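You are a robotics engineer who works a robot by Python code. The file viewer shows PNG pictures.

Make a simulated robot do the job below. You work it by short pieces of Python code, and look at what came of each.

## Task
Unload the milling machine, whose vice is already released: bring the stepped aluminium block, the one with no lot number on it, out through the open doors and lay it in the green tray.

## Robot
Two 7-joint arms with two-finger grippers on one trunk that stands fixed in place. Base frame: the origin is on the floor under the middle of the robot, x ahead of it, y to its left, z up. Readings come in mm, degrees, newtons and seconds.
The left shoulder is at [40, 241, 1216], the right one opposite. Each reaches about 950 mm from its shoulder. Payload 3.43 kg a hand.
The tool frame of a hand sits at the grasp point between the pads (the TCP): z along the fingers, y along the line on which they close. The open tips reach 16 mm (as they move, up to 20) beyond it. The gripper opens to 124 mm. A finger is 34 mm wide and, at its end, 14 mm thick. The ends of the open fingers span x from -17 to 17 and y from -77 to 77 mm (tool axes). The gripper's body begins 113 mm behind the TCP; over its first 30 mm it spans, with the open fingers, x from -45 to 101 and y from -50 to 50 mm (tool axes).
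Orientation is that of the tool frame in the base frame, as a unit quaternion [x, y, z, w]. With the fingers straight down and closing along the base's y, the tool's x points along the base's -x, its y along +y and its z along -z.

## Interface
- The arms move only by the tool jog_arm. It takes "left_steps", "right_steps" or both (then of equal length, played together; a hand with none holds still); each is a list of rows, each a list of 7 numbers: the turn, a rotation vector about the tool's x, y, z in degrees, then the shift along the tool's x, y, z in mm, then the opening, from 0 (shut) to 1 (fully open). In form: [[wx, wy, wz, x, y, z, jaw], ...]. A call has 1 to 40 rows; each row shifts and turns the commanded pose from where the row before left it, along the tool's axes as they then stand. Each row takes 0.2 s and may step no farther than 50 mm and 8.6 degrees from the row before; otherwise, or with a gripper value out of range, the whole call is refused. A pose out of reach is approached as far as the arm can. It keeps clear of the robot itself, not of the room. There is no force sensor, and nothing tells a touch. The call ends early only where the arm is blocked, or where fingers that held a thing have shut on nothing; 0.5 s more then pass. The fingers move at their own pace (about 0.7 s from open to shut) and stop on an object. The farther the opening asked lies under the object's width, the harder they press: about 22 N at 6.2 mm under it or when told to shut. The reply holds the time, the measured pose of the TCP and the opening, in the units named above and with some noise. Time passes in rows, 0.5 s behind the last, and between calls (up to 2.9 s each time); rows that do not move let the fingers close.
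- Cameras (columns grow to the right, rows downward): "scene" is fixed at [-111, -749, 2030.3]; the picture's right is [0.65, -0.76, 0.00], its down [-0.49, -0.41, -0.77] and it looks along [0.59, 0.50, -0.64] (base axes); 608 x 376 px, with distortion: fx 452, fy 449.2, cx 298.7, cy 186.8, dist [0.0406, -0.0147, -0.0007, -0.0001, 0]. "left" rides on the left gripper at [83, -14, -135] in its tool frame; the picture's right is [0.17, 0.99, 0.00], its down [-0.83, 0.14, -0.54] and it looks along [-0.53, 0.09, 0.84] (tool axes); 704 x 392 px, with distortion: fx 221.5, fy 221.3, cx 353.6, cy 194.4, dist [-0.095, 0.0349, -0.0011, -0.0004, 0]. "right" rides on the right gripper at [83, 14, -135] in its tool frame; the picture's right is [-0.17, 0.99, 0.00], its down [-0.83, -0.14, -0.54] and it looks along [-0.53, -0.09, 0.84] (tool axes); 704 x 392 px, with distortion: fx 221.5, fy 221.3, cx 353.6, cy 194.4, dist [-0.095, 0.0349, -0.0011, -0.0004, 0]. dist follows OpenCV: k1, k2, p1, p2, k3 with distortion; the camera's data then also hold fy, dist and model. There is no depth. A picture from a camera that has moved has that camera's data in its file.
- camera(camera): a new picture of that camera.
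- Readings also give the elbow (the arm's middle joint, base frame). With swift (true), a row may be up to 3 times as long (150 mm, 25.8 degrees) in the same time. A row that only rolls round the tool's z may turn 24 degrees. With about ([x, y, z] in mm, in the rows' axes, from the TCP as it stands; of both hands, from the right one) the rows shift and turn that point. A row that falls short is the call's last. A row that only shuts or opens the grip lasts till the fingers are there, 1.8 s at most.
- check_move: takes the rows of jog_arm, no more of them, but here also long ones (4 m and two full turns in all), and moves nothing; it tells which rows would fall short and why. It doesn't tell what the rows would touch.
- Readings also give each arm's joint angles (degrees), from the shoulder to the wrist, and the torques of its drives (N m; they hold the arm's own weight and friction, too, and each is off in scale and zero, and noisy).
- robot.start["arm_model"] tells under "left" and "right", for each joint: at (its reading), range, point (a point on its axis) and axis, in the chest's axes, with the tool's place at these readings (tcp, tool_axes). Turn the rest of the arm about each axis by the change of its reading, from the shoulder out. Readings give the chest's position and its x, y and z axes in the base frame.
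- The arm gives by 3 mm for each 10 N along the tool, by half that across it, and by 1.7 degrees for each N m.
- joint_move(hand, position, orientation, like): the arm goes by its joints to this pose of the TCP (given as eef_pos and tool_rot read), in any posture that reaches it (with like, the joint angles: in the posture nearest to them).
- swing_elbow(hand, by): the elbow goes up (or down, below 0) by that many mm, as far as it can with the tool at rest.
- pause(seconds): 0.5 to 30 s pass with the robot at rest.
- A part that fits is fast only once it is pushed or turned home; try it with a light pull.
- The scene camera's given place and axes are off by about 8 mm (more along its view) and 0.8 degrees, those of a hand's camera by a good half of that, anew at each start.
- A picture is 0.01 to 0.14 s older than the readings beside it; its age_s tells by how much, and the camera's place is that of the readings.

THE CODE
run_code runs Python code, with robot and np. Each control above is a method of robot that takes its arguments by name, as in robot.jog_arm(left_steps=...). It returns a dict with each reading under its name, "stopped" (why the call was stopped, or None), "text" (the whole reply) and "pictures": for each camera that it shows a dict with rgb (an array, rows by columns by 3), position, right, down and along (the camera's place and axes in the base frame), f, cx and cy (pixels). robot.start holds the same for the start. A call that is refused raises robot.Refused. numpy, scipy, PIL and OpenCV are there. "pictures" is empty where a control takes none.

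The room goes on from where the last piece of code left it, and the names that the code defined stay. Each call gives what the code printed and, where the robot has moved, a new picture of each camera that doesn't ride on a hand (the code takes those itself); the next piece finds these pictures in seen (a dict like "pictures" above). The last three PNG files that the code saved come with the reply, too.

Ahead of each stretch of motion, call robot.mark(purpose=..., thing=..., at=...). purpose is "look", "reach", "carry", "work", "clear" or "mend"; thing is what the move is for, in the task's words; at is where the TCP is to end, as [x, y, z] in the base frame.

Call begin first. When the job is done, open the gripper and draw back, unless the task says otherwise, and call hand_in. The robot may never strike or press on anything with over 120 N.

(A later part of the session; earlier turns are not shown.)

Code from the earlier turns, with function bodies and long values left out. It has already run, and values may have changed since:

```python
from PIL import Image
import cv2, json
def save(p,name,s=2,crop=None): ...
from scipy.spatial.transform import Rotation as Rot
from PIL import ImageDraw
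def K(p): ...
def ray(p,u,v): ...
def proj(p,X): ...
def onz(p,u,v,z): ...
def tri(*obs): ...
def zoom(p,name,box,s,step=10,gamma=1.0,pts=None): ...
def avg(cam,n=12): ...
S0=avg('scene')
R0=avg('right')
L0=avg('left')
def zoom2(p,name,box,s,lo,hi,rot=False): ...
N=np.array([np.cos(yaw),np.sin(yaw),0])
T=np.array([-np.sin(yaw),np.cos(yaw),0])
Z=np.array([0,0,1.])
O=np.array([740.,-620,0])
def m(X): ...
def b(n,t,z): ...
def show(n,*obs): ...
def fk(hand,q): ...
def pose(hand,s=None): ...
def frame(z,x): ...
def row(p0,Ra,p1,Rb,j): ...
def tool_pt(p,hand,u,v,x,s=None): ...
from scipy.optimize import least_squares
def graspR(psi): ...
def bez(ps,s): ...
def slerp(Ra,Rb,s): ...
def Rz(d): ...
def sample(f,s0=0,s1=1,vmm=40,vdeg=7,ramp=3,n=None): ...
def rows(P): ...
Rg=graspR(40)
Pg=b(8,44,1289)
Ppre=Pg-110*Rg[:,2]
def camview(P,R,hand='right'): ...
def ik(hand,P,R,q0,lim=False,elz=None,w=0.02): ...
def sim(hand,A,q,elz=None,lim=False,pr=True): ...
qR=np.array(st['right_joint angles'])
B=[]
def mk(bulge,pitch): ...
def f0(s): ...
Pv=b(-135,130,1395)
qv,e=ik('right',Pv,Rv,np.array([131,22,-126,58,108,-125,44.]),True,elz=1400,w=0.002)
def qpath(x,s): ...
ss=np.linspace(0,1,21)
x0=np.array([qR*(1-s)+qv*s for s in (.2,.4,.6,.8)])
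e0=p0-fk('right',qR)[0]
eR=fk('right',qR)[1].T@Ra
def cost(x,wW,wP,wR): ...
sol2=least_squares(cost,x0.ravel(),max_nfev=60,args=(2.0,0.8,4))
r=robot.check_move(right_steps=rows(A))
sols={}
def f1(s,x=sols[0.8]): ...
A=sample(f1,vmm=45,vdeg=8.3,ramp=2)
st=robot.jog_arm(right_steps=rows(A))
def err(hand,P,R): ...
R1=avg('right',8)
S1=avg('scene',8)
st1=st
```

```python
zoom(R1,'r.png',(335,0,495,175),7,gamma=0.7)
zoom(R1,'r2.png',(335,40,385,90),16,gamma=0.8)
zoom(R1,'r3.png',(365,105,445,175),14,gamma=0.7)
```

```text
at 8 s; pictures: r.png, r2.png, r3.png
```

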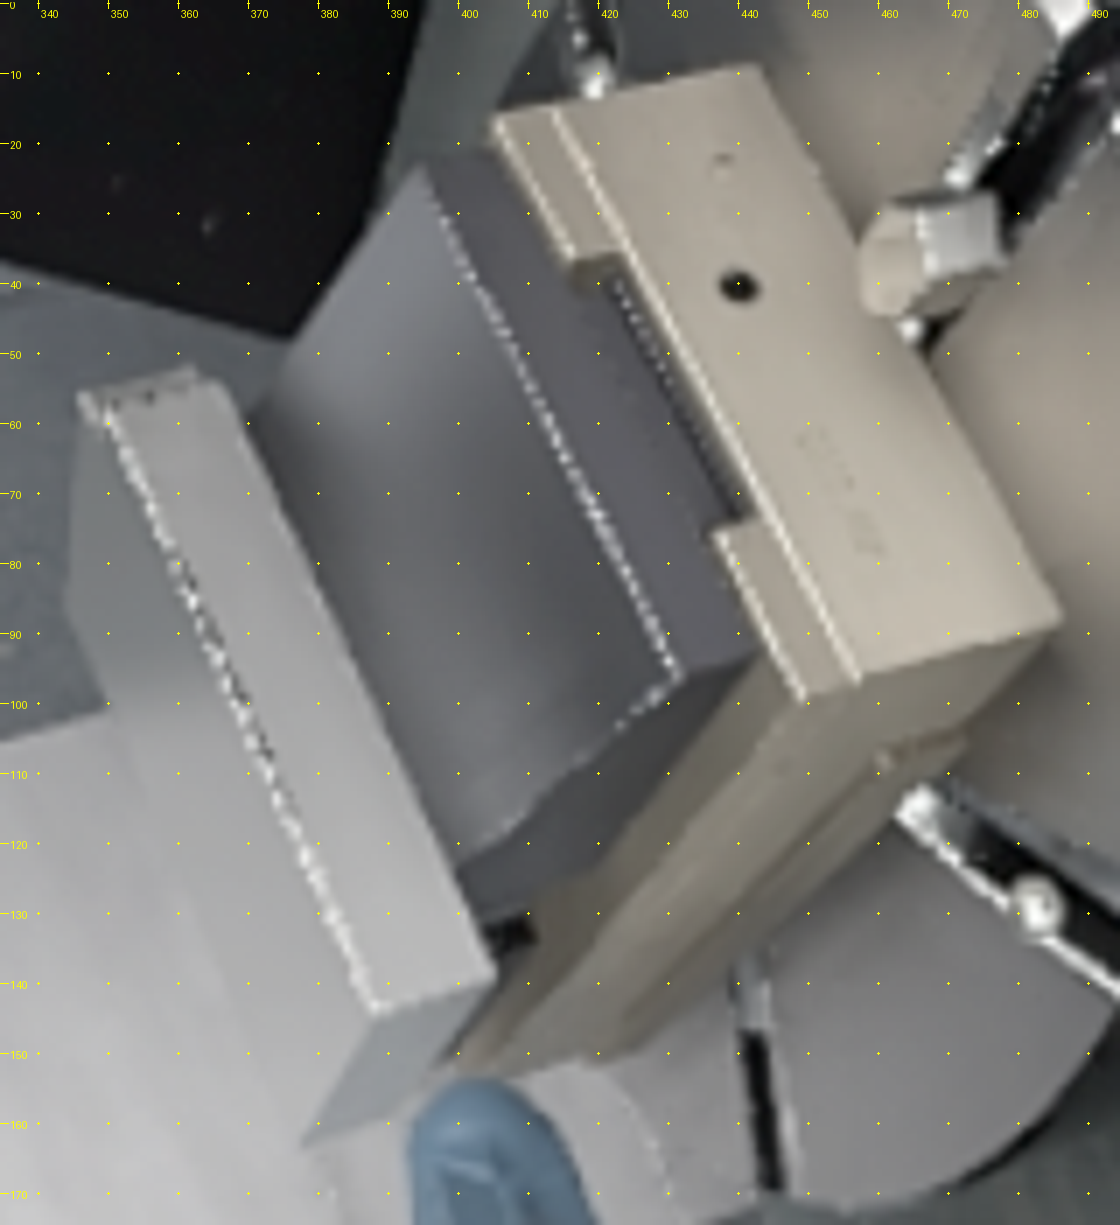

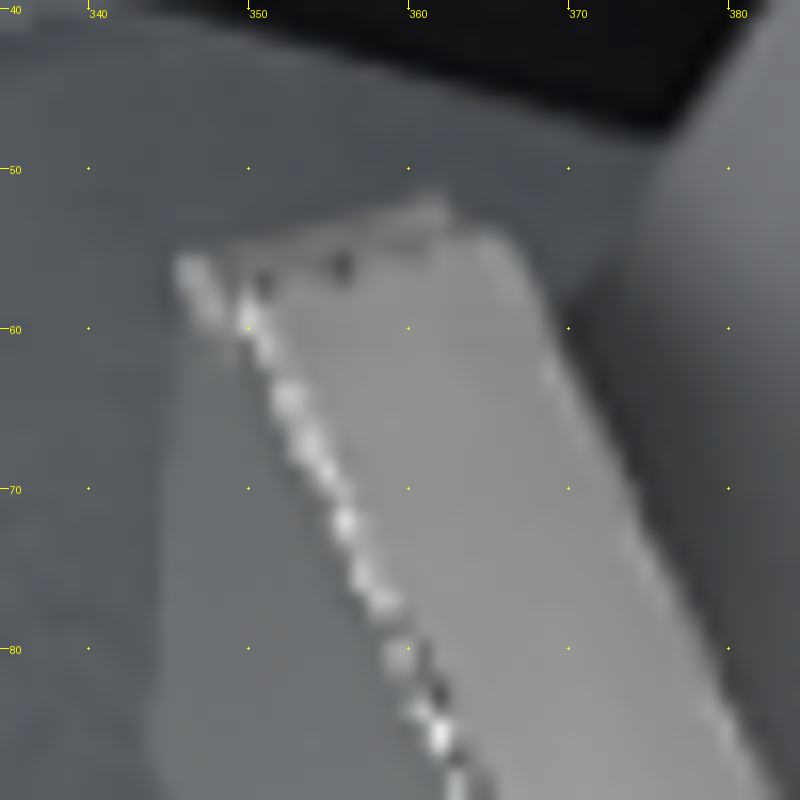

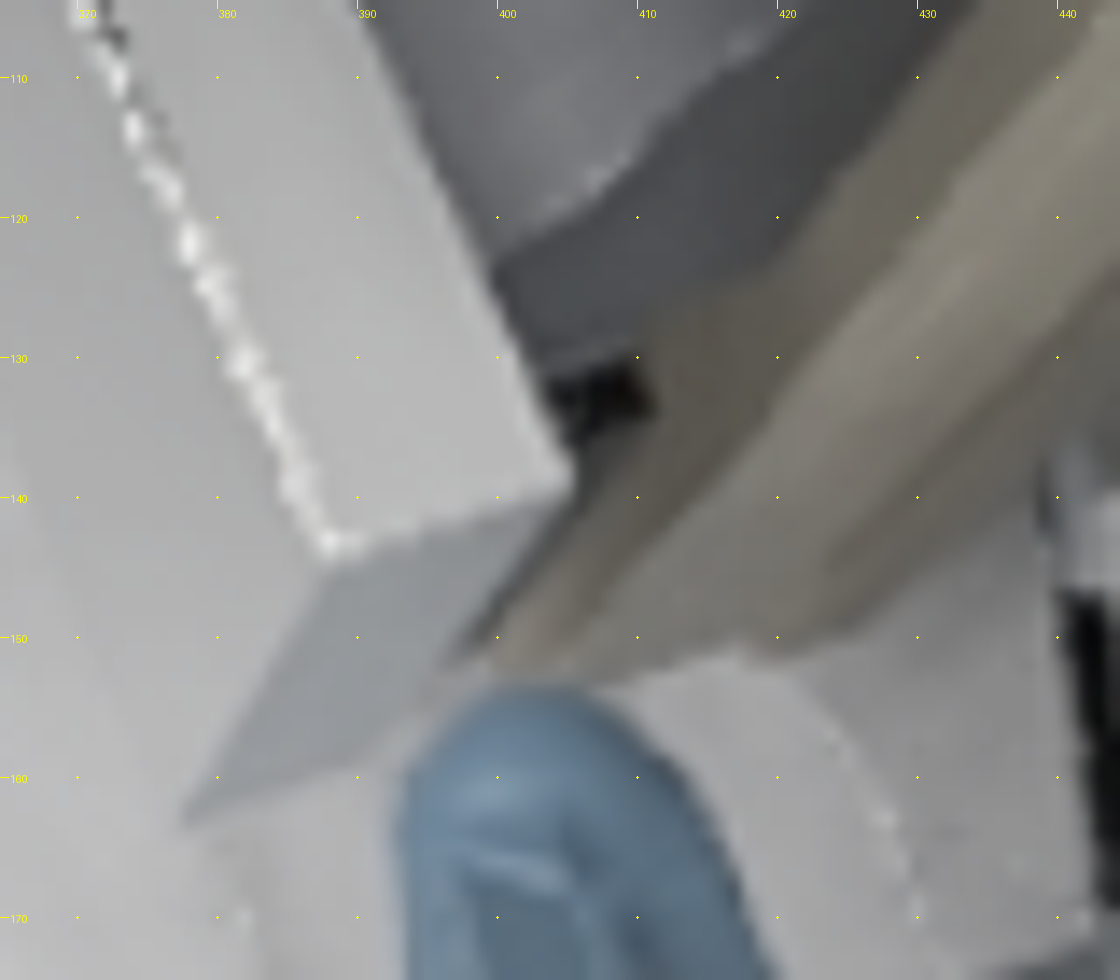

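```python
VIEWS={'S':(S0,'scene',None),'R0':(R0,'right',robot.start),'L0':(L0,'left',robot.start),'R1':(R1,'right',st1)}
OBS={
'hole':{'S':(459,269.5),'R0':(182,256),'R1':(440.2,40.4)},
'vb-':{'S':(469.5,291.5),'R0':(171,244),'R1':(442.5,8.7)},
'vb+':{'S':(438,254),'R0':(216,257),'R1':(486.5,88)},
'vt-':{'S':(475,276),'R0':(157.5,259.5),'R1':(405,16.5)},
'vt+':{'S':(442.5,239),'R0':(205,272.5),'R1':(449.5,99.5)},
'j+':{'S':(447,237),'R0':(199,277.5),'R1':(431.7,96.5)},
'j-':{'S':(476,270),'R0':(155,266),'R1':(394.3,23)},
'bn+':{'S':(464.5,209.5),'R0':(195,307),'R1':(388.3,144)},
'bnb+':{'S':(462,217.5),'R0':(200.5,298.3),'R1':(405.6,139)},
'bf+':{'S':(491,202.5),'R0':(194.7,320),'R1':(377.3,163.5)},
'bf-':{'S':(538,247),'R0':(134,308),'R1':(343.5,86)},
'screw':{'S':(406.5,282.5),'R0':(223.5,221.5)},
'screw2':{'S':(386.5,254),'L0':(101.5,197),'R1':(695,86.5)},
'cheekdot':{'S':(401.3,202),'L0':(86.5,258.5),'R1':(536.3,231.7)},
'nipple':{'S':(341,199.3),'R0':(334.5,253),'L0':(195.5,244)},
'h1':{'S':(364,204.5),'L0':(126.5,242),'R0':(293,265)},
'h2':{'S':(341.5,174),'L0':(189,271.5),'R0':(342,277)},
'lab1':{'S':(348.3,188.8),'L0':(171.5,257),'R0':(325,267.3)},
'lab2':{'S':(357.3,236.5),'L0':(172,209.7),'R0':(304.5,230)},
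'hs1':{'S':(354,261.5),'L0':(195.6,189.5),'R0':(310,209)},
'hs2':{'S':(337.3,234.5),'L0':(215,228.3),'R0':(341.5,220)},
'trayFL':{'S':(74.5,180),'R0':(666,86.5),'L0':(543,178)},
'trayFR':{'S':(153.5,160.5),'R0':(573,172.5),'L0':(474,229)},
'benchc':{'S':(159,130.5),'R0':(600,201),'L0':(491,260)},
'sq':{'S':(570,46),'R1':(342,317)},
}
def corr(p,cam,s,x):
    i={'scene':0,'right':6,'left':12}[cam]; w=x[i:i+3]; d=x[i+3:i+6]
    Rc=np.stack([p['right'],p['down'],p['along']],1); u,_,vt=np.linalg.svd(Rc); Rc=u@vt
    R2=Rc@Rot.from_rotvec(np.radians(w)).as_matrix(); c=dict(p)
    c['position']=p['position']+Rc@d; c['right'],c['down'],c['along']=R2.T
    return c
def BA(extra=None):
    names=list(OBS); X0=np.array([tri(*[(VIEWS[v][0],*uv) for v,uv in OBS[n].items()])[0] for n in names])
    sig=np.array([.5]*3+[5,5,10]+[.3]*3+[2.5,2.5,4]+[.3]*3+[2.5,2.5,4])
    idx={v:[i for i,n in enumerate(names) if v in OBS[n]] for v in VIEWS}
    uv={v:np.array([OBS[names[i]][v] for i in idx[v]]) for v in VIEWS}
    def res(x):
        X=x[18:].reshape(-1,3); e=[x[:18]/sig]
        for v in VIEWS:
            if len(idx[v]): e.append(((proj(corr(*VIEWS[v],x),X[idx[v]])-uv[v])/0.5).ravel())
        D=dict(zip(names,X))
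        e.append([(D[a][2]-D[c][2])/0.7 for a,c in [('vb-','vb+'),('vt-','vt+'),('j-','j+'),('bn+','bf+'),('bf+','bf-'),('h1','h2'),('hs1','hs2'),('trayFL','trayFR')]])
        e.append((D['bn+']-D['bnb+'])[:2]/0.5)
        if extra: e.append(extra(x,D))
        return np.concatenate(e)
    r=least_squares(res,np.r_[np.zeros(18),X0.ravel()],loss='soft_l1')
    sd=np.sqrt(np.diag(np.linalg.inv(r.jac.T@r.jac)))
    print('cal',r.x[:18].round(2),'rms',np.sqrt(np.mean(r.fun**2)).round(2),'max',np.abs(r.fun).max().round(1))
    D=dict(zip(names,r.x[18:].reshape(-1,3)))
    for n,s in zip(names,sd[18:].reshape(-1,3)): print(n,D[n].round(1),m(D[n]),s.round(1))
    return r.x[:18],D
cal,D=BA()
C={v:corr(*VIEWS[v],cal) for v in VIEWS}
show('dot',(C['S'],500,251.5),(C['R0'],138.5,290.5),(C['R1'],356,56))
show('dot',(C['R0'],138.5,290.5),(C['R1'],356,56))
show('thing top',(C['S'],512,254),(C['R0'],130,294),(C['R1'],346,56))
show('thing bot',(C['S'],502,259),(C['R0'],144,284.5),(C['R1'],362,52))
zt=D['bn+'][2];zb=D['bnb+'][2]
print('bn-',m(onz(C['R1'],349,57.5,zt)),'bnb-',m(onz(C['R1'],365.5,53.5,zb)),'jaw foot',m(onz(C['R1'],419.5,123,D['vt+'][2])))
```

```text
cal [  0.16   0.01  -0.26  -2.88   1.6    5.88  -0.55   0.05   0.27   1.89  -0.29 -12.9   -0.05  -0.05  -0.43   0.1    1.34   0.02] rms 3.4 max 34.6
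hole [ 644.5 -582.6 1221.7] [-101.8  -12.7 1221.7] [3.2 2.5 3. ]
vb- [ 623.3 -622.8 1194.8] [-101.2  -58.1 1194.8] [3.2 2.9 3.1]
vb+ [ 682.1 -517.2 1194.9] [ -99.9   62.7 1194.9] [3.3 2.3 3.1]
vt- [ 623.6 -622.3 1248.5] [-101.2  -57.5 1248.5] [3.1 2.6 2.8]
vt+ [ 682.3 -516.8 1248.2] [ -99.9   63.2 1248.2] [3.2 2.2 2.8]
j+ [ 679.4 -526.5 1264.9] [ -97.8   53.2 1264.9] [3.2 2.2 2.7]
j- [ 627.1 -618.9 1264.9] [ -99.7  -52.9 1264.9] [3.1 2.6 2.7]
bn+ [ 732.4 -531.9 1315.5] [ -48.7   73.8 1315.5] [3.3 2.1 2.4]
bnb+ [ 732.6 -531.8 1290.9] [ -48.7   74.  1290.9] [3.3 2.1 2.6]
bf+ [ 797.  -567.6 1315.4] [  25.1   73.3 1315.4] [3.7 2.3 2.5]
bf- [ 725.4 -698.3 1315.4] [  24.6  -75.8 1315.4] [3.4 2.9 2.5]
screw [ 602.  -486.6 1135.7] [-184.9   51.4 1135.7] [3.6 2.5 3.7]
screw2 [ 652.5 -399.2 1134. ] [-182.3  152.3 1134. ] [3.1 2.  3.6]
cheekdot [ 750.  -368.5 1234.6] [-111.2  225.7 1234.6] [3.5 1.7 3.1]
nipple [ 743.3 -183.7 1143.9] [-205.2  385.  1143.9] [4.  2.1 3.6]
h1 [ 696.1 -288.9 1215.2] [-196.5  270.  1215.2] [3.5 2.  3. ]
h2 [ 765.7 -162.2 1215. ] [-195.9  414.6 1215. ] [3.8 1.8 3. ]
lab1 [ 738.  -208.1 1201.1] [-198.3  361.  1201.1] [3.7 1.9 3.2]
lab2 [ 698.5 -278.9 1082.3] [-199.2  279.9 1082.3] [3.8 2.2 3.8]
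hs1 [ 696.9 -277.9  975. ] [-201.2  280.1  975. ] [4.3 2.7 4.6]
hs2 [ 756.8 -172.5  975.2] [-198.8  401.2  975.2] [4.8 2.7 4.6]
trayFL [410.4 920.6 837.5] [-1024.8  1196.7   837.5] [ 5.9 18.7 15.8]
trayFR [707.7 794.8 837.5] [-703.4 1228.   837.5] [10.9 16.6 15.8]
benchc [ 901.  1039.4  801.7] [-650.3 1535.1  801.7] [25.  37.  28.8]
sq [1411.1 -500.5 1488. ] [ 532.8  425.3 1488. ] [9.2 2.5 2.5]
dot [ 662.2 -644.  1310.2] [ -56.9  -58.2 1310.2] [1.3, 1.7, 1.6]
dot [ 665.8 -651.6 1306.5] [ -50.1  -63.2 1306.5] [0.7, 0.7]
thing top [ 666.9 -665.7 1315.8] [ -42.4  -75.  1315.8] [0.3, 0.8, 0.6]
thing bot [ 663.7 -651.8 1293.7] [ -51.9  -64.4 1293.7] [0.7, 3.0, 2.7]
bn- [ -48.6  -65.1 1315.5] bnb- [ -49.7  -64.2 1290.9] jaw foot [ -24.7   49.8 1248.2]
at 8 s; pictures: none, as the robot has not moved
```

```python
def resid():
    for n in OBS: print(n,{v:(proj(C[v],D[n])[0]-OBS[n][v]).round(1).tolist() for v in OBS[n]})
resid()
zoom(S1,'s.png',(290,100,470,230),7,gamma=0.7)
zoom(R1,'r.png',(260,140,450,250),6,gamma=0.7)
```

```text
hole {'S': [0.0, 0.1], 'R0': [0.2, 0.3], 'R1': [0.0, -0.1]}
vb- {'S': [-0.4, 0.5], 'R0': [0.1, 0.1], 'R1': [-0.2, 0.1]}
vb+ {'S': [0.1, 0.1], 'R0': [-0.6, 0.2], 'R1': [0.2, 0.1]}
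vt- {'S': [-0.1, 0.5], 'R0': [-0.2, -0.0], 'R1': [0.2, 0.2]}
vt+ {'S': [-0.1, -0.2], 'R0': [0.7, 0.2], 'R1': [-0.3, -0.2]}
j+ {'S': [0.2, -0.5], 'R0': [-0.6, -0.1], 'R1': [0.2, 0.0]}
j- {'S': [-0.0, -0.2], 'R0': [-0.5, -0.5], 'R1': [0.1, 0.1]}
bn+ {'S': [-0.0, 0.4], 'R0': [0.5, 0.0], 'R1': [-0.1, 0.2]}
bnb+ {'S': [-0.0, 0.0], 'R0': [0.3, -0.1], 'R1': [-0.2, -0.3]}
bf+ {'S': [-0.0, 0.2], 'R0': [0.4, 0.1], 'R1': [-0.3, -0.0]}
bf- {'S': [0.1, -0.8], 'R0': [-0.5, -0.3], 'R1': [0.4, 0.0]}
screw {'S': [-0.1, 0.1], 'R0': [0.0, 0.2]}
screw2 {'S': [0.2, 0.0], 'L0': [0.0, 0.2], 'R1': [0.0, -0.0]}
cheekdot {'S': [0.1, -0.1], 'L0': [0.0, 0.2], 'R1': [0.1, -0.1]}
nipple {'S': [0.3, -0.3], 'R0': [0.5, -0.1], 'L0': [-0.2, -0.4]}
h1 {'S': [0.0, 0.0], 'L0': [0.3, 0.6], 'R0': [-0.6, -1.9]}
h2 {'S': [-0.1, -0.2], 'L0': [-0.2, 0.2], 'R0': [-0.0, -0.2]}
lab1 {'S': [0.0, -0.3], 'L0': [0.1, -0.3], 'R0': [-0.1, 0.2]}
lab2 {'S': [-0.0, 0.2], 'L0': [-0.1, -0.0], 'R0': [0.2, 0.2]}
hs1 {'S': [-0.3, -0.0], 'L0': [-0.6, -0.1], 'R0': [0.2, 0.5]}
hs2 {'S': [0.3, 0.1], 'L0': [13.6, -17.3], 'R0': [-0.1, 0.5]}
trayFL {'S': [0.3, 0.5], 'R0': [0.4, 0.1], 'L0': [-0.3, 0.0]}
trayFR {'S': [0.2, 0.0], 'R0': [-0.1, -0.1], 'L0': [0.2, 0.0]}
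benchc {'S': [-0.9, -0.3], 'R0': [-0.9, -0.0], 'L0': [0.1, 0.2]}
sq {'S': [0.0, 0.0], 'R1': [-0.0, 0.0]}
at 8 s; pictures: s.png, r.png
```

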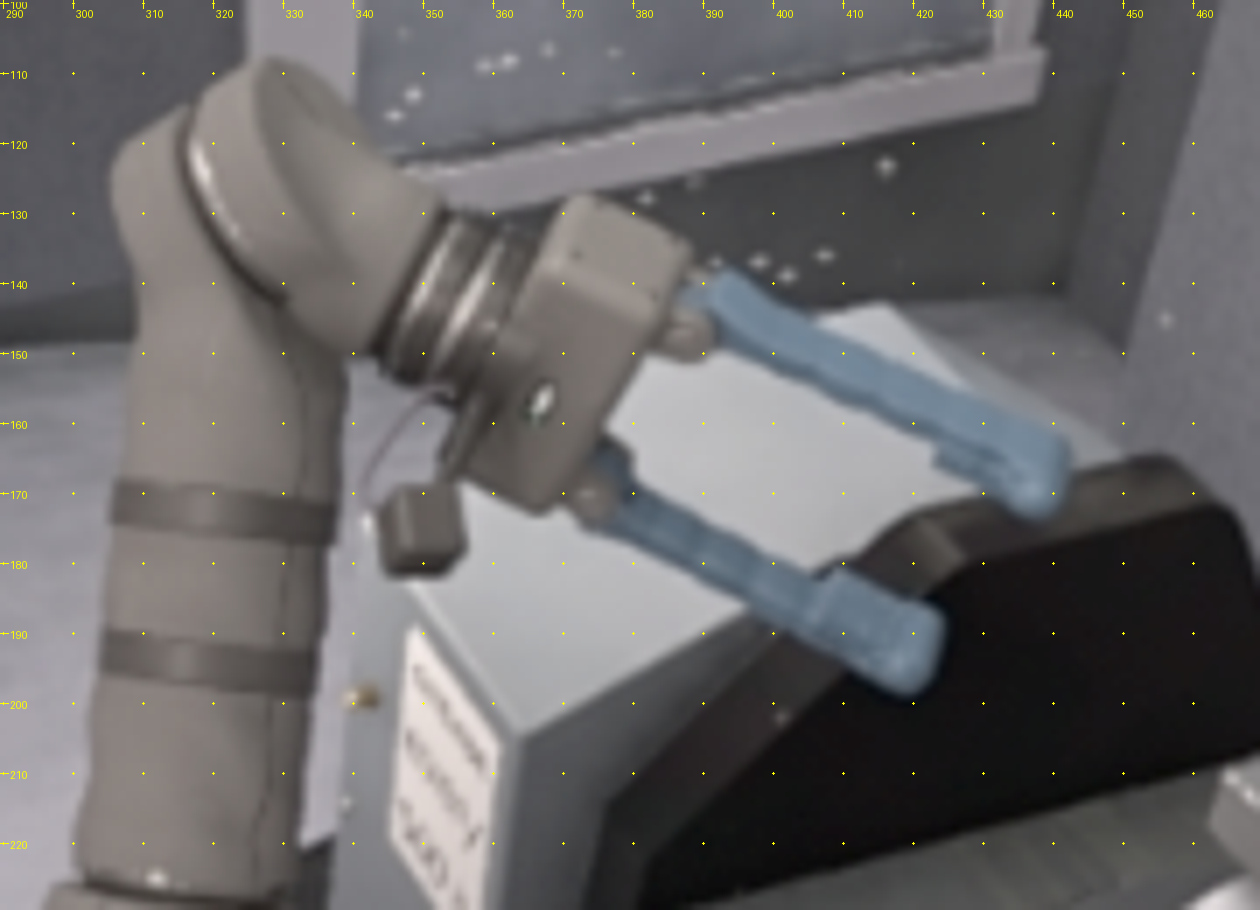

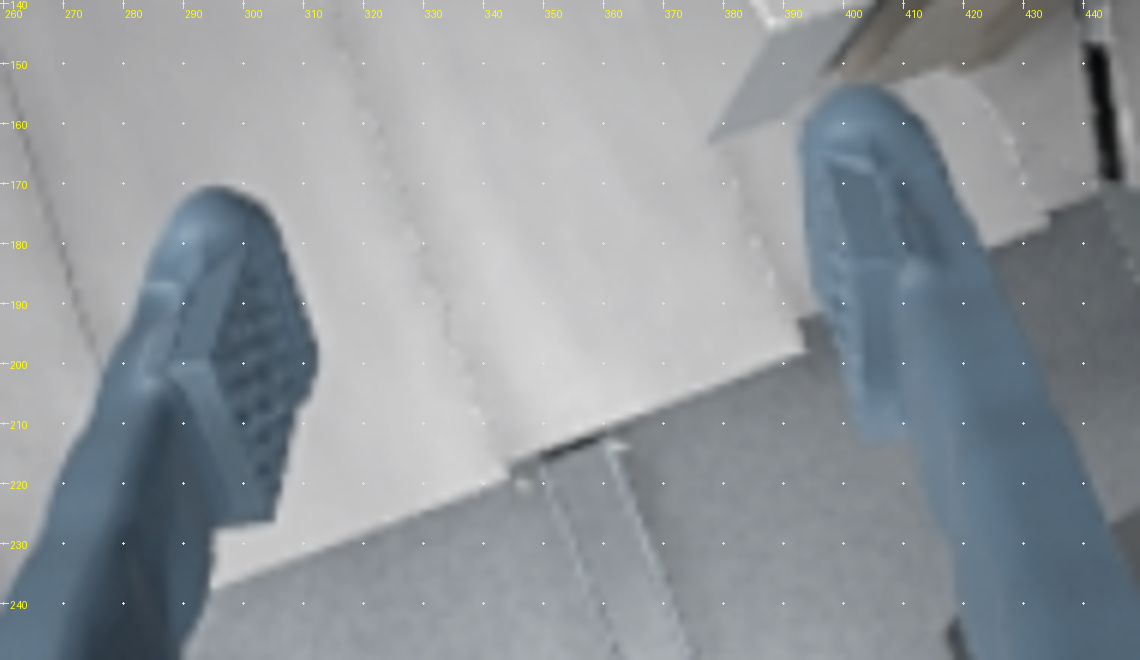

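```python
del OBS['hs2']['L0']; del OBS['h1']['R0']
VIEWS['S1']=(S1,'scene',None)
PIV=[('L0','left',robot.start,+1,(486,361)),('L0','left',robot.start,-1,(220,340.3)),('R0','right',robot.start,+1,(453,308.3)),('R0','right',robot.start,-1,(241,326)),
     ('S1','right',st1,-1,(387.5,147.5)),('S1','right',st1,+1,(374,170.5))]
def extra(x,D):
    A_=np.zeros((3,3));b_=np.zeros(3);rs=[]
    for v,h,s,sg,uv in PIV:
        o,d=ray(corr(*VIEWS[v],x),*uv);P,R=pose(h,s);F=np.diag([1,sg,1]);o=F@R.T@(o-P);d=F@R.T@d
        w=1/2.5 if v[0]=='S' else 1/0.3; M=(np.eye(3)-np.outer(d,d))*w; A_+=M@M;b_+=M@M@o;rs.append((o,M))
    X=np.linalg.solve(A_,b_); extra.X=X
    return np.concatenate([M@(X-o) for o,M in rs])
cal,D=BA(extra); print(extra(cal,D).round(1),extra.X)
C={v:corr(*VIEWS[v],cal) for v in VIEWS}
def rect(p,fun,ar,br,s=6,gamma=0.6,step=10):
    a=np.arange(ar[0],ar[1],1/s); c=np.arange(br[1],br[0],-1/s); Aa,Bb=np.meshgrid(a,c)
    X=fun(Aa.ravel()[:,None],Bb.ravel()[:,None])-p['position']
    x=X@p['right']/(X@p['along']);y=X@p['down']/(X@p['along']);k1,k2,p1,p2,_=p['dist'];r2=x*x+y*y;g=1+k1*r2+k2*r2*r2
    u=p['f']*(x*g+2*p1*x*y+p2*(r2+2*x*x))+p['cx'];v=p['fy']*(y*g+p1*(r2+2*y*y)+2*p2*x*y)+p['cy']
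    im=cv2.remap(p.get('f32',p['rgb'].astype(np.float32)),u.reshape(Aa.shape).astype(np.float32),v.reshape(Aa.shape).astype(np.float32),cv2.INTER_CUBIC)
    im=Image.fromarray((255*(np.clip(im,0,255)/255)**gamma).astype(np.uint8)); d=ImageDraw.Draw(im)
    for i in range(-(-ar[0]//step)*step,ar[1],step):
        d.text(((i-ar[0])*s,2),str(i),fill=(255,255,0))
        for j in range(-(-br[0]//step)*step,br[1],step):
            x_,y_=(i-ar[0])*s,(br[1]-j)*s; d.ellipse([x_-1,y_-1,x_+1,y_+1],fill=(255,255,0)); d.text((2,y_-4),str(j),fill=(255,255,0))
    return im
rect(C['R1'],lambda n,z:b(n,53,z),(-115,100),(1220,1330)).save('r.png')
rect(C['S1'],lambda n,z:b(n,-53,z),(-115,100),(1220,1330),gamma=.5).save('s.png')
rect(C['L0'],lambda x,y:x*np.array([1,0,0])+y*np.array([0,1,0])+830*Z,(-200,950),(100,1150),s=1,gamma=1,step=50).save('l.png')
```

```text
cal [  0.12   0.04  -0.27  -2.49   1.85   5.52  -0.45  -0.08   0.25   3.51   0.29 -11.92  -0.18  -0.16  -0.53  -0.2   -0.69   4.88] rms 0.59 max 3.0
hole [ 645.7 -583.9 1219.8] [-100.1  -13.2 1219.8] [3.3 2.4 1.7]
vb- [ 624.5 -624.2 1192.9] [ -99.5  -58.8 1192.9] [3.3 2.7 1.9]
vb+ [ 683.7 -518.3 1192.9] [ -98.    62.5 1192.9] [3.3 2.1 1.9]
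vt- [ 624.7 -623.6 1246.8] [ -99.6  -58.2 1246.8] [3.2 2.5 1.5]
vt+ [ 683.9 -517.8 1246.4] [ -98.1   63.  1246.4] [3.3 2.1 1.6]
j+ [ 680.9 -527.5 1263.2] [ -96.    53.1 1263.2] [3.2 2.1 1.5]
j- [ 628.2 -620.3 1263.2] [ -98.1  -53.6 1263.2] [3.2 2.4 1.4]
bn+ [ 734.1 -532.9 1314. ] [ -46.8   73.7 1314. ] [3.3 2.  1.2]
bnb+ [ 734.2 -532.8 1289.3] [ -46.7   73.9 1289.3] [3.3 2.  1.4]
bf+ [ 798.7 -568.7 1314. ] [  27.1   73.1 1314. ] [3.7 2.2 1.2]
bf- [ 726.7 -699.8 1314.1] [  26.4  -76.5 1314.1] [3.6 2.7 1.3]
screw [ 603.2 -487.7 1133.5] [-183.3   51.  1133.5] [3.7 2.3 2.6]
screw2 [ 654.5 -399.8 1130.9] [-180.2  152.7 1130.9] [3.1 1.8 2.3]
cheekdot [ 752.8 -369.2 1231.9] [-108.5  226.5 1231.9] [3.4 1.5 1.9]
nipple [ 745.3 -184.1 1141.1] [-203.4  385.6 1141.1] [4.  1.8 2.7]
h1 [ 697.3 -289.8 1211.9] [-195.1  269.8 1211.9] [3.5 1.8 2. ]
h2 [ 768.  -162.4 1211.8] [-193.7  415.5 1211.8] [3.7 1.4 2. ]
lab1 [ 740.1 -208.4 1198.3] [-196.3  361.8 1198.3] [3.7 1.6 2.2]
lab2 [ 700.5 -279.5 1079.3] [-197.2  280.4 1079.3] [3.9 2.  2.8]
hs1 [ 700.2 -278.7  970. ] [-197.9  280.9  970. ] [4.2 2.3 3.3]
hs2 [ 758.6 -171.9  970. ] [-197.4  402.7  970. ] [4.6 2.3 3.4]
trayFL [407.7 902.6 847.8] [-1018.5  1179.6   847.8] [ 5.5 16.3 14.8]
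trayFR [700.  778.8 847.8] [-702.6 1210.2  847.8] [10.1 14.2 14.8]
benchc [ 891.9 1022.3  810. ] [-650.2 1515.8  810. ] [23.7 34.3 27.6]
sq [1411.5 -501.9 1487.3] [ 533.8  424.2 1487.3] [9.3 2.1 2.1]
[-0.1 -0.2  0.1  0.  -0.2  0.3  0.1  0.1  0.1 -0.1  0.3 -0.5  0.2 -0.2  0.2  0.3  0.4 -0. ] [  14.24714394   38.31817314 -105.35752205]
at 8 s; pictures: r.png, s.png, l.png
```

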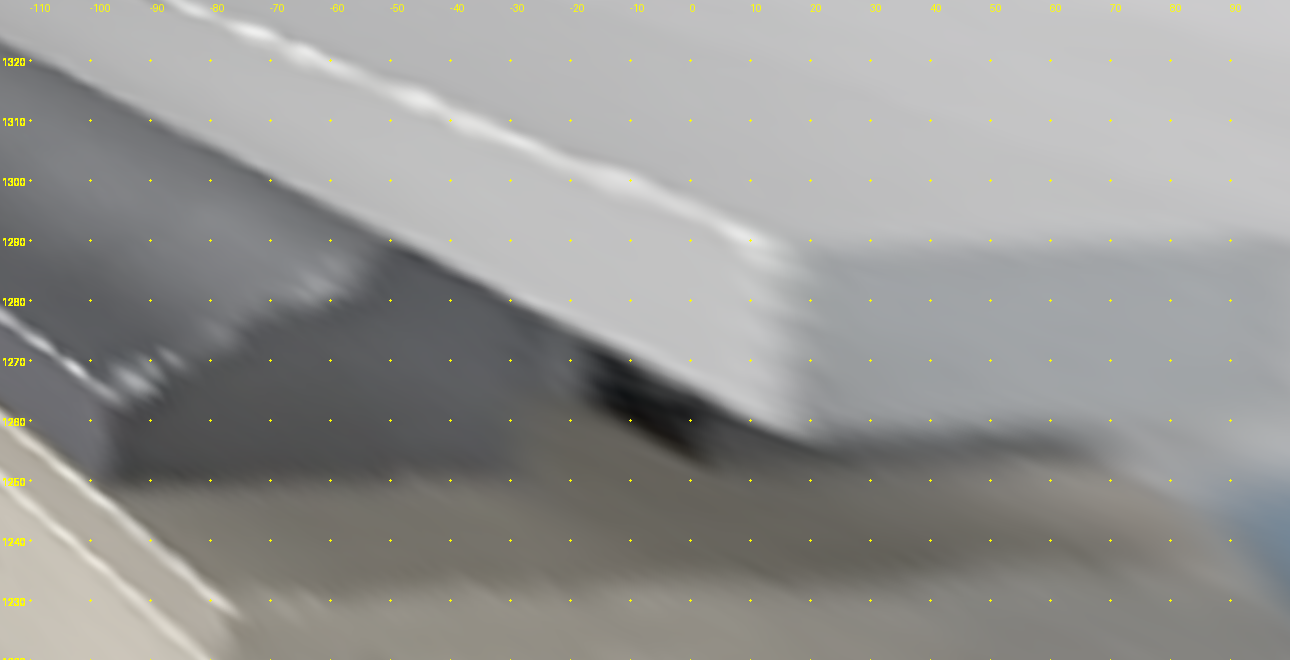

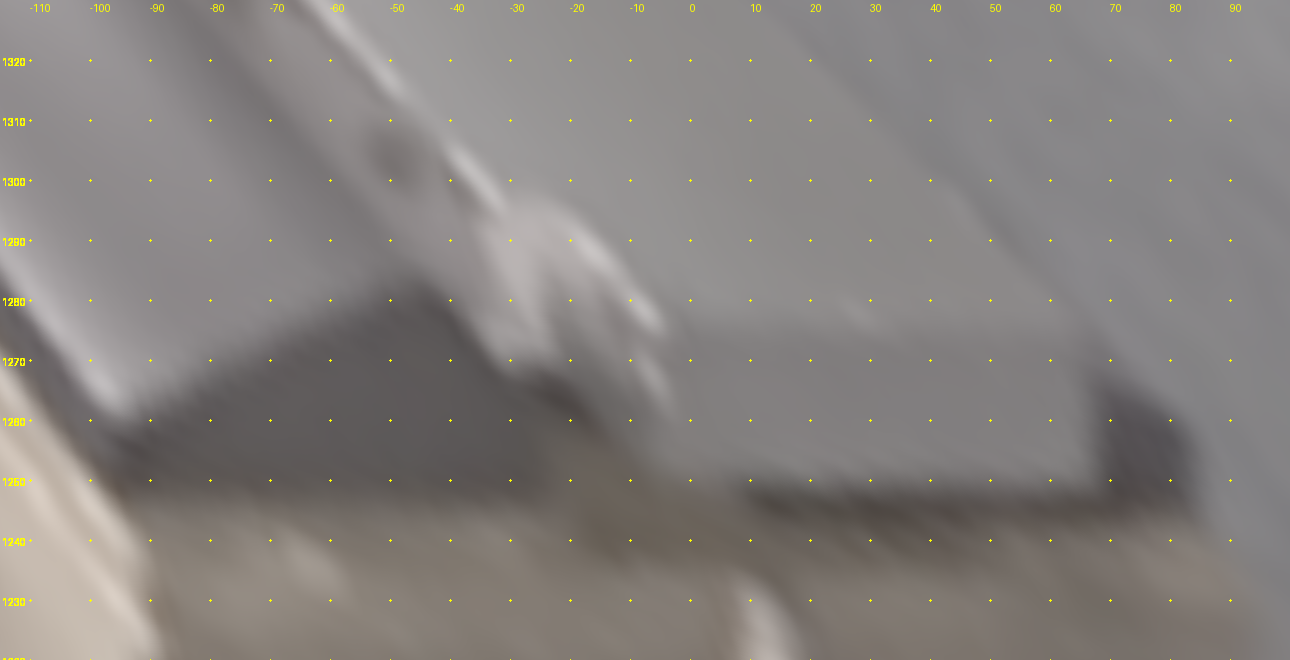

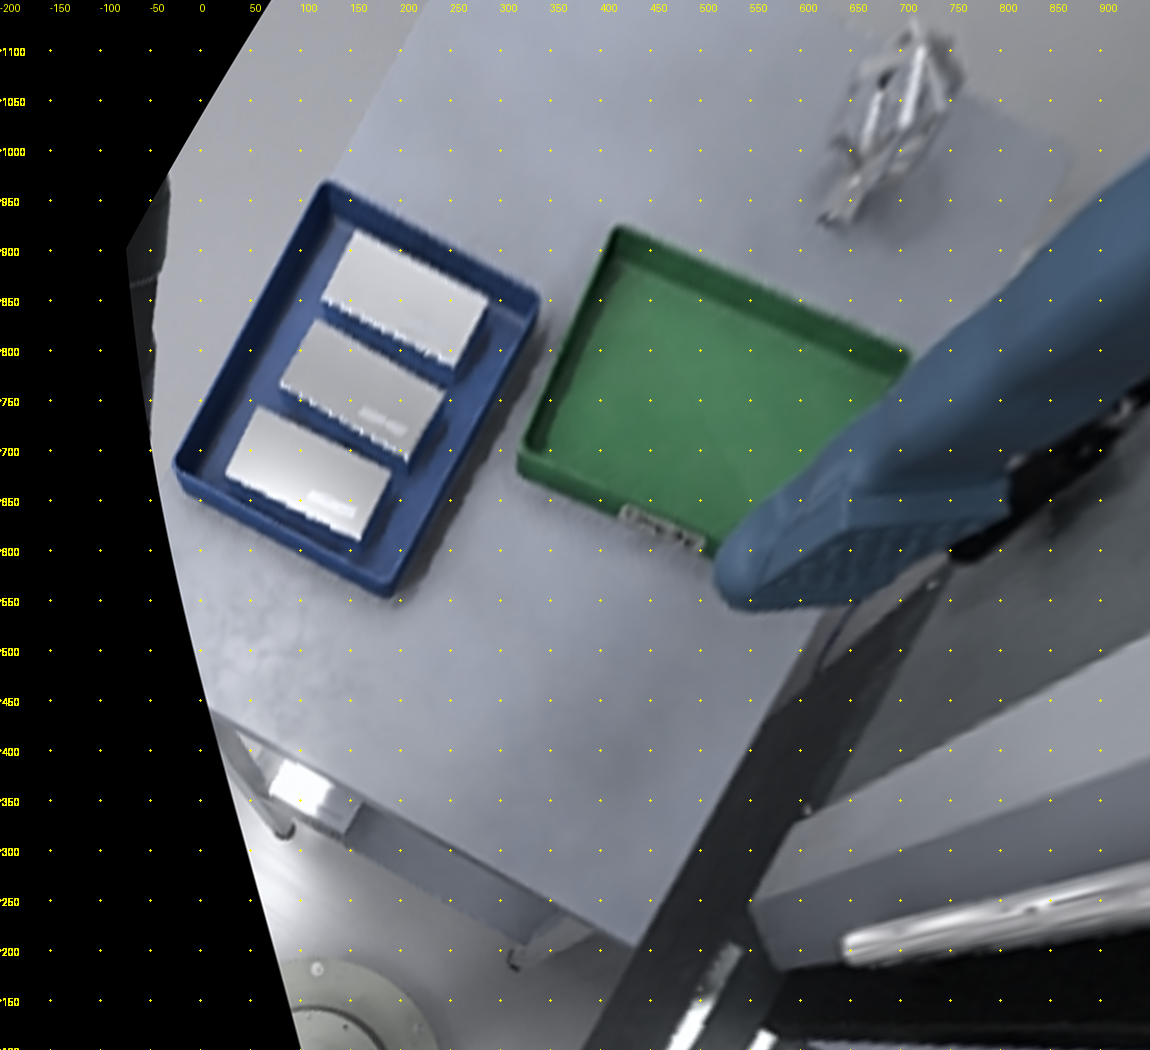

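```python
show('base bolt',(C['S'],357.5,289),(C['R0'],309.5,186.5))
show('base corner',(C['S'],286.5,243),(C['R0'],391,187),(C['L0'],302,191))
Rg=graspR(2); Ppre=b(-85,84,1301.6)
Pc,Rc=A[-1][:2]
def f2(s): return bez([Pc,b(-130,100,1315),Ppre],s),slerp(Rc,Rg,s),(70-20*s)/124
A2=sample(f2,vmm=25,vdeg=7,ramp=2); print(len(A2),robot.check_move(right_steps=rows(A2))['text'])
q=sim('right',A2[::3]+[A2[-1],(b(-22,73,1301.6),Rg,0),(b(-22,111,1301.6),Rg,0)],np.array(st['right_joint angles']),lim=True)
```

```text
base bolt [ 689.9 -301.   848.5] [-196.2  256.4  848.5] [13.6, 13.6]
base corner [738.2  37.1 796.7] [-315.1  576.6  796.7] [5.0, 1.9, 4.2]
10 every row is in reach
0 [ 683. -441. 1395.] [  87.   13.  -27.   66.   19. -143.   10.] 0.0 elbow [ 401. -313. 1224.]
1 [ 681. -458. 1355.] [  75.   23.  -27.   86.   21. -134.    1.] 0.0 elbow [ 379. -369. 1152.]
2 [ 691. -486. 1315.] [  61.   36.  -23.  102.   21. -108.  -13.] 0.0 elbow [ 318. -449. 1092.]
3 [ 705. -506. 1302.] [ 53.  45. -20. 103.  22. -85. -22.] 0.0 elbow [ 271. -494. 1080.]
4 [ 705. -506. 1302.] [ 53.  45. -20. 103.  22. -85. -22.] 0.0 elbow [ 271. -494. 1080.]
5 [ 755. -545. 1302.] [ 58.  43. -20.  89.  17. -72. -29.] 0.0 elbow [ 290. -482. 1093.]
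6 [ 774. -512. 1302.] [ 60.  38. -23.  87.  14. -74. -28.] 0.0 elbow [ 311. -459. 1093.]
at 8 s; pictures: scene
```

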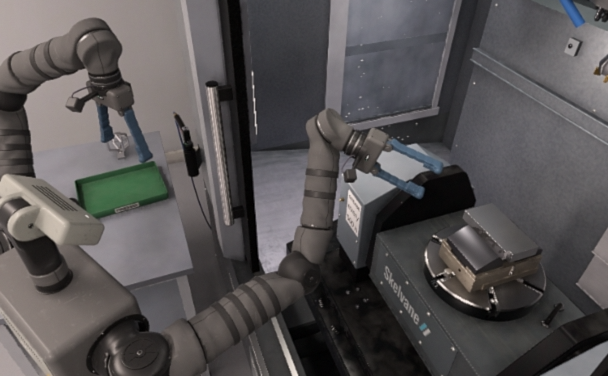

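```python
robot.mark(purpose='reach',thing='stepped aluminium block',at=[float(x) for x in Ppre])
st=robot.jog_arm(right_steps=rows(A2))
def rep(h): print(st['stopped'],st['time_s'],{k:st[k] for k in st if k.startswith(h+'_')},m(st[h+'_eef_pos']))
rep('right');err('right',*A2[-1][:2])
R2=avg('right',8); st2=st
Image.fromarray(R2['rgb']).rotate(-90,expand=True).resize((784,1408),Image.LANCZOS).save('r.png')
zoom(R2,'r2.png',(290,40,500,250),6,gamma=0.7)
```

```text
None 10.7 {'right_eef_pos': [706.1, -506.6, 1302.0], 'right_tool_rot': [-0.349, 0.614, -0.614, 0.352], 'right_finger_gap': 49.5, 'right_joint angles': [61.3, 55.1, -36.0, 103.3, 25.8, -84.7, -9.2], 'right_joint torques': [18.42, 5.32, 8.89, 2.05, -0.92, 0.18, -0.12], 'right_elbow': [250.0, -531.1, 1128.5]} [ -83.9   83.5 1302. ]
right err [ 0.7 -1.   0.4] [ 0.12 -0.21 -0.06]
at 11 s; pictures: scene, r.png, r2.png
```

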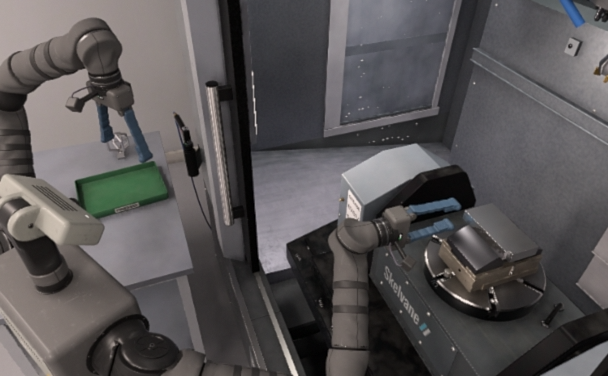

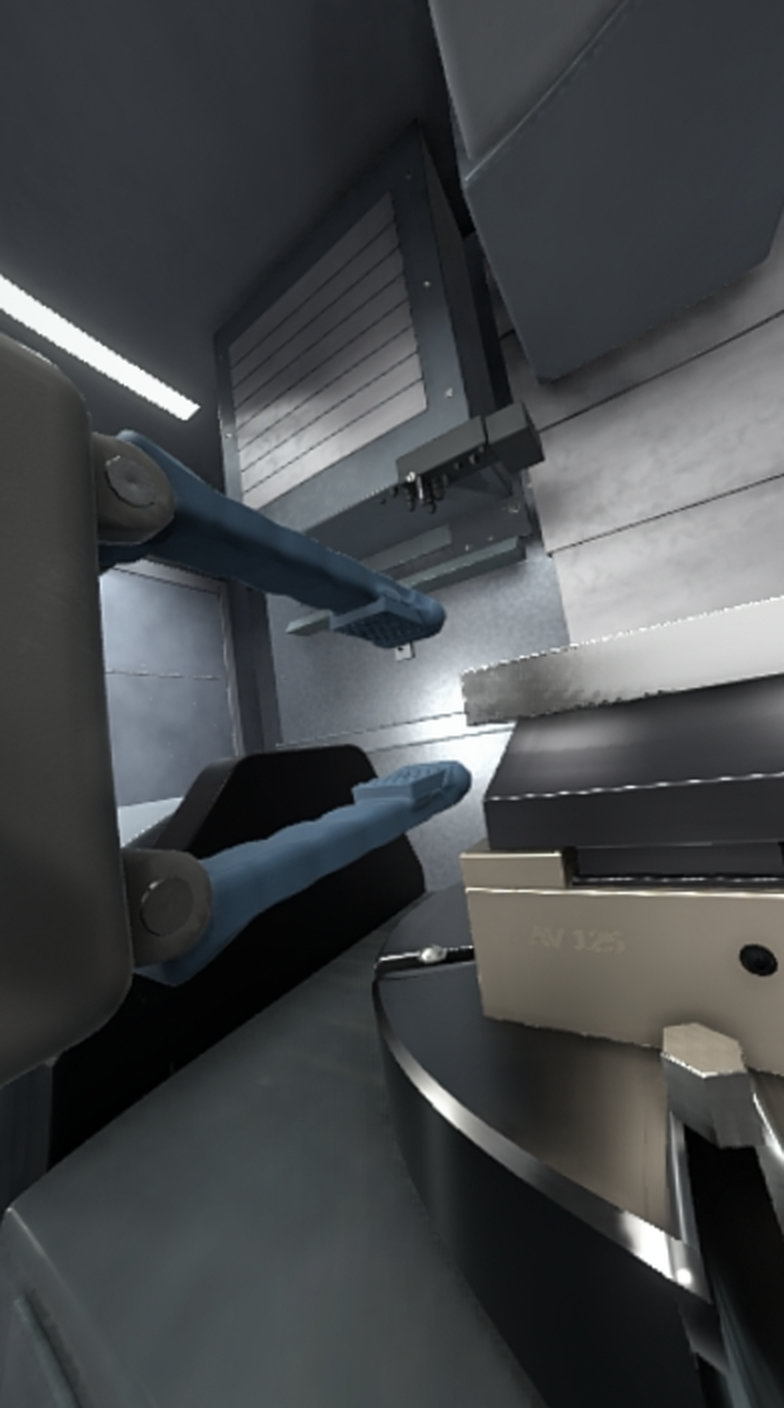

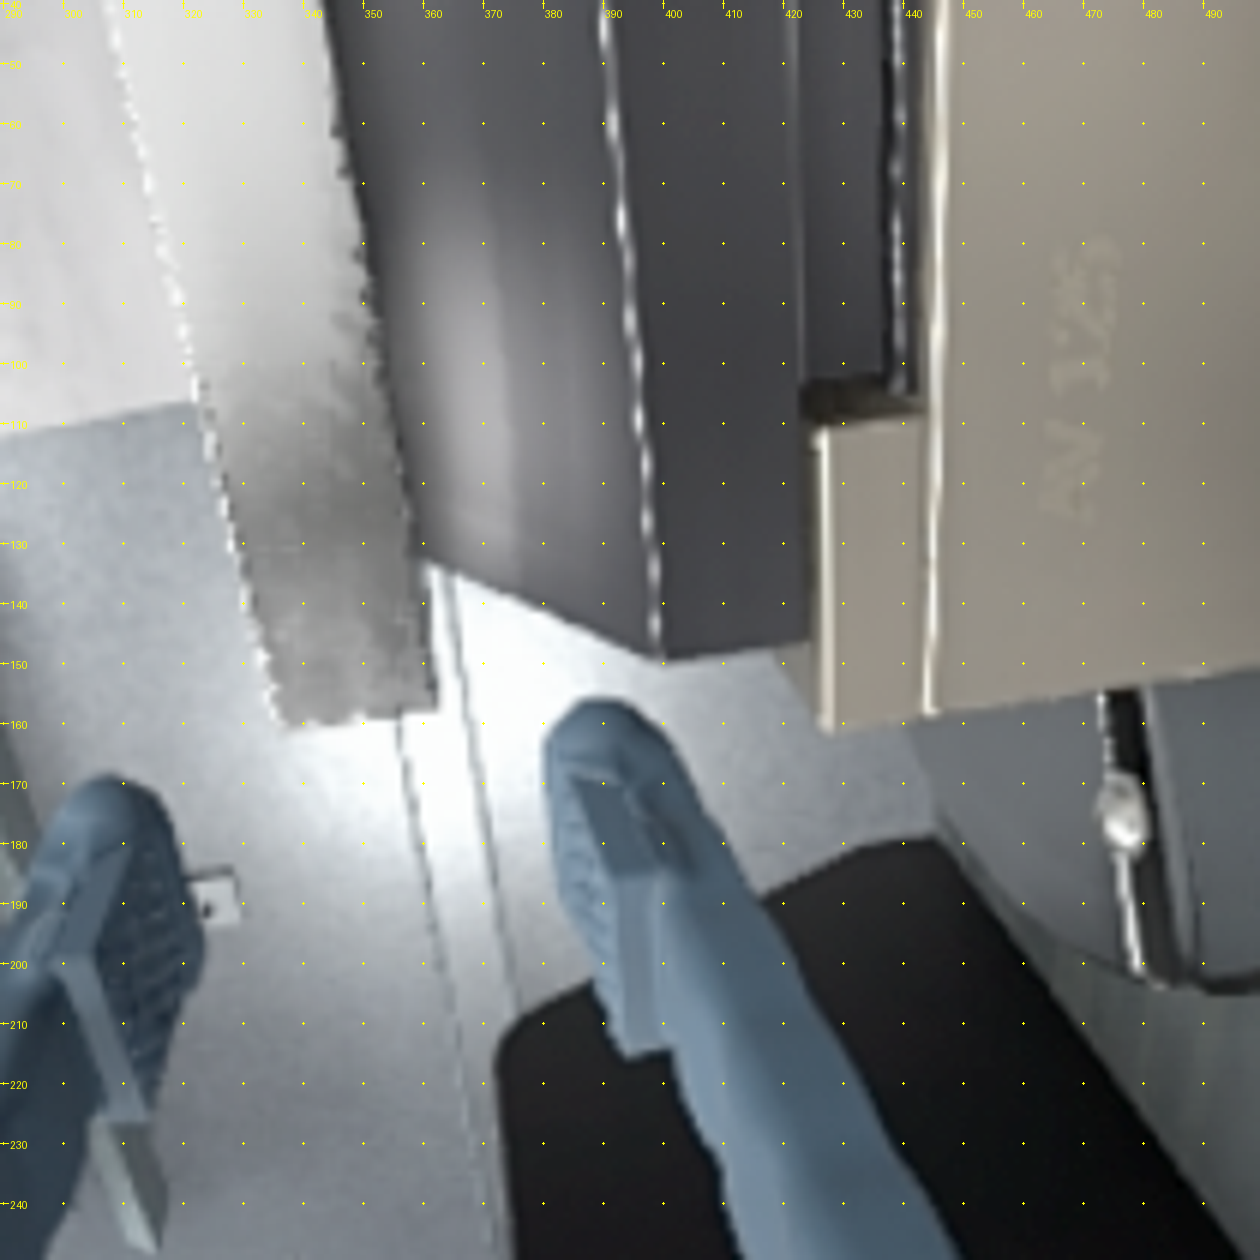

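```python
VIEWS['R2']=(R2,'right',st2)
OBS['bn+']['R2']=(335.5,161.3);OBS['bnb+']['R2']=(362.8,158);OBS['j+']['R2']=(399,149.7);OBS['vt+']['R2']=(426.5,161.7);OBS['sq']['R2']=(324,191);OBS['hole']['R2']=(479.5,12.5);OBS['vb+']['R2']=(508,150)
cal,D=BA(extra); C={v:corr(*VIEWS[v],cal) for v in VIEWS}
for n in ['bn+','bnb+','j+','vt+','sq','hole','vb+']: print(n,{v:(proj(C[v],D[n])[0]-OBS[n][v]).round(1).tolist() for v in OBS[n]})
def onn(p,u,v,n):
    o,d=ray(p,u,v); return o+d*(n-(o-O)@N)/(d@N)
def ont(p,u,v,t):
    o,d=ray(p,u,v); return o+d*(t-(o-O)@T)/(d@T)
print('jaw top',m(ont(C['R2'],360,132.7,m(D['j+'])[1])),'cam',m(C['R2']['position']))
for n,u,v,x in [('tip',390,155.5,15),('inner',380,165,15),('pad rear',392.5,185,14),('pad rear far',393.5,216,-14),('tip2',307.5,168.5,15),('inner2',317,175,15),('padrear2',304.5,199,14),('padrear2far',314,226,-14),('tipfar2',323.5,196,-15)]:
    print(n,tool_pt(C['R2'],'right',u,v,x))
```

```text
cal [  0.12   0.1   -0.18  -4.27   2.19   2.48  -0.48  -0.05   0.29   3.36  -0.79 -12.52  -0.24  -0.13  -0.49  -0.04  -1.74   4.41] rms 0.63 max 3.1
hole [ 645.1 -584.2 1219. ] [-100.5  -13.9 1219. ] [1.2 0.8 0.9]
vb- [ 623.7 -625.  1192. ] [ -99.8  -59.9 1192. ] [1.3 1.4 1.1]
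vb+ [ 682.8 -518.3 1192. ] [ -98.8   62.1 1192. ] [1.2 1.  0.9]
vt- [ 623.9 -624.4 1246.1] [ -99.9  -59.2 1246.1] [1.2 1.3 0.9]
vt+ [ 683.2 -518.5 1245.7] [ -98.3   62.1 1245.7] [1.2 1.  0.7]
j+ [ 680.3 -528.6 1262.7] [ -96.1   51.8 1262.7] [1.1 1.  0.7]
j- [ 627.4 -621.  1262.6] [ -98.5  -54.6 1262.6] [1.2 1.3 0.8]
bn+ [ 733.9 -534.  1313.2] [ -46.4   72.6 1313.2] [1.  1.  0.6]
bnb+ [ 734.  -533.6 1288.4] [ -46.5   73.  1288.4] [1.1 1.  0.7]
bf+ [ 798.6 -569.7 1313.3] [  27.5   72.1 1313.3] [1.5 1.2 0.8]
bf- [ 726.2 -701.  1313.3] [  26.6  -77.8 1313.3] [1.4 1.4 1. ]
screw [ 602.5 -488.1 1132.6] [-183.8   50.3 1132.6] [2.  1.5 2. ]
screw2 [ 653.7 -400.1 1130.2] [-180.8  152.1 1130.2] [1.1 1.3 1.7]
cheekdot [ 752.1 -369.4 1231.5] [-108.9  226.  1231.5] [1.6 1.1 1.4]
nipple [ 744.8 -184.1 1140.8] [-203.8  385.3 1140.8] [2.4 1.5 2.2]
h1 [ 696.6 -289.9 1211.6] [-195.6  269.4 1211.6] [1.8 1.5 1.5]
h2 [ 767.7 -162.5 1211.5] [-194.   415.3 1211.5] [2.1 1.2 1.5]
lab1 [ 739.6 -208.5 1198. ] [-196.7  361.4 1198. ] [2.1 1.3 1.8]
lab2 [ 700.  -279.6 1078.8] [-197.6  280.1 1078.8] [2.1 1.5 2.1]
hs1 [ 699.7 -278.7  969.2] [-198.3  280.7  969.2] [2.4 1.7 2.4]
hs2 [ 758.4 -171.8  969.3] [-197.7  402.7  969.3] [2.8 2.  2.5]
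trayFL [407.3 902.2 849.5] [-1018.7  1179.    849.5] [ 3.5 14.6 12. ]
trayFR [699.3 778.5 849.5] [-703.1 1209.5  849.5] [ 7.6 12.6 12. ]
benchc [ 891.8 1022.9  811.1] [-650.5 1516.3  811.1] [22.2 33.3 26.1]
sq [1417.6 -503.6 1485.7] [ 540.   425.6 1485.7] [6.9 1.7 2.1]
bn+ {'S': [0.2, 0.4], 'R0': [0.3, 0.0], 'R1': [-0.1, 0.1], 'R2': [-0.0, 0.4]}
bnb+ {'S': [0.0, -0.0], 'R0': [0.3, -0.2], 'R1': [-0.0, -0.2], 'R2': [-0.2, -0.3]}
j+ {'S': [0.3, -0.6], 'R0': [-0.8, -0.1], 'R1': [-0.1, -0.0], 'R2': [0.2, 0.1]}
vt+ {'S': [-0.1, -0.3], 'R0': [0.7, 0.1], 'R1': [-0.3, -0.3], 'R2': [0.0, 0.0]}
sq {'S': [0.2, -0.0], 'R1': [0.5, -0.3], 'R2': [-0.4, 0.9]}
hole {'S': [-0.1, -0.0], 'R0': [0.3, 0.2], 'R1': [0.2, 0.0], 'R2': [-0.1, -0.1]}
vb+ {'S': [-0.2, -0.1], 'R0': [-0.4, 0.0], 'R1': [0.7, 0.1], 'R2': [-0.2, -0.2]}
jaw top [ -41.    51.8 1287.3] cam [-233.    -1.3 1282.5]
tip [15.  36.2 20.4]
inner [15.  26.6  6.1]
pad rear [ 14.   31.6 -23.3]
pad rear far [-14.   30.6 -20.6]
tip2 [ 15.  -32.8  20.7]
inner2 [ 15.  -22.5   5.8]
padrear2 [ 14.  -27.1 -24.6]
padrear2far [-14.  -29.  -19.9]
tipfar2 [-15.  -26.6  21.9]
at 11 s; pictures: none, as the robot has not moved
```

```python
CMD={'right':A2[-1],'left':(*pose('left',robot.start),1.0)}
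def line(h,P1,R1=None,j=None,via=(),**k):
    P0_,R0_,j0=CMD[h]; R1=R0_ if R1 is None else R1; j=j0 if j is None else j
    return sample(lambda s:(bez([P0_,*via,P1],s),slerp(R0_,R1,s),j0+(j-j0)*s),**k)
def go(**paths):
    global st
    st=robot.jog_arm(**{h+'_steps':rows(p) for h,p in paths.items()})
    for h,p in paths.items(): CMD[h]=p[-1]; rep(h); err(h,*p[-1][:2])
def up(p,name,s=2): 
    im=Image.fromarray(p['rgb']).rotate(-90,expand=True).crop((0,180,392,560)); im.resize((im.width*s,im.height*s),Image.LANCZOS).save(name)
Pg1=b(-19.5,72.7,1300.6)
A3=line('right',Pg1,via=[b(-50,74,1300.6)],vmm=22,ramp=2); A3.append((Pg1,Rg,0))
robot.mark(purpose='reach',thing='stepped aluminium block',at=[float(x) for x in Pg1])
go(right=A3)
R3=avg('right',4); st3=st; up(R3,'r.png',3)
```

```text
None 12.9 {'right_eef_pos': [758.3, -548.4, 1301.3], 'right_tool_rot': [0.349, -0.613, 0.614, -0.354], 'right_finger_gap': 25.2, 'right_joint angles': [66.0, 52.0, -38.6, 88.4, 20.9, -71.1, -15.5], 'right_joint torques': [18.0, 4.66, 7.82, 2.83, -0.2, -0.08, -0.12], 'right_elbow': [269.8, -516.7, 1141.1]} [ -18.1   71.7 1301.3]
right err [ 0.7 -1.6  0.7] [ 0.13 -0.39  0.12]
at 13 s; pictures: scene, r.png
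```

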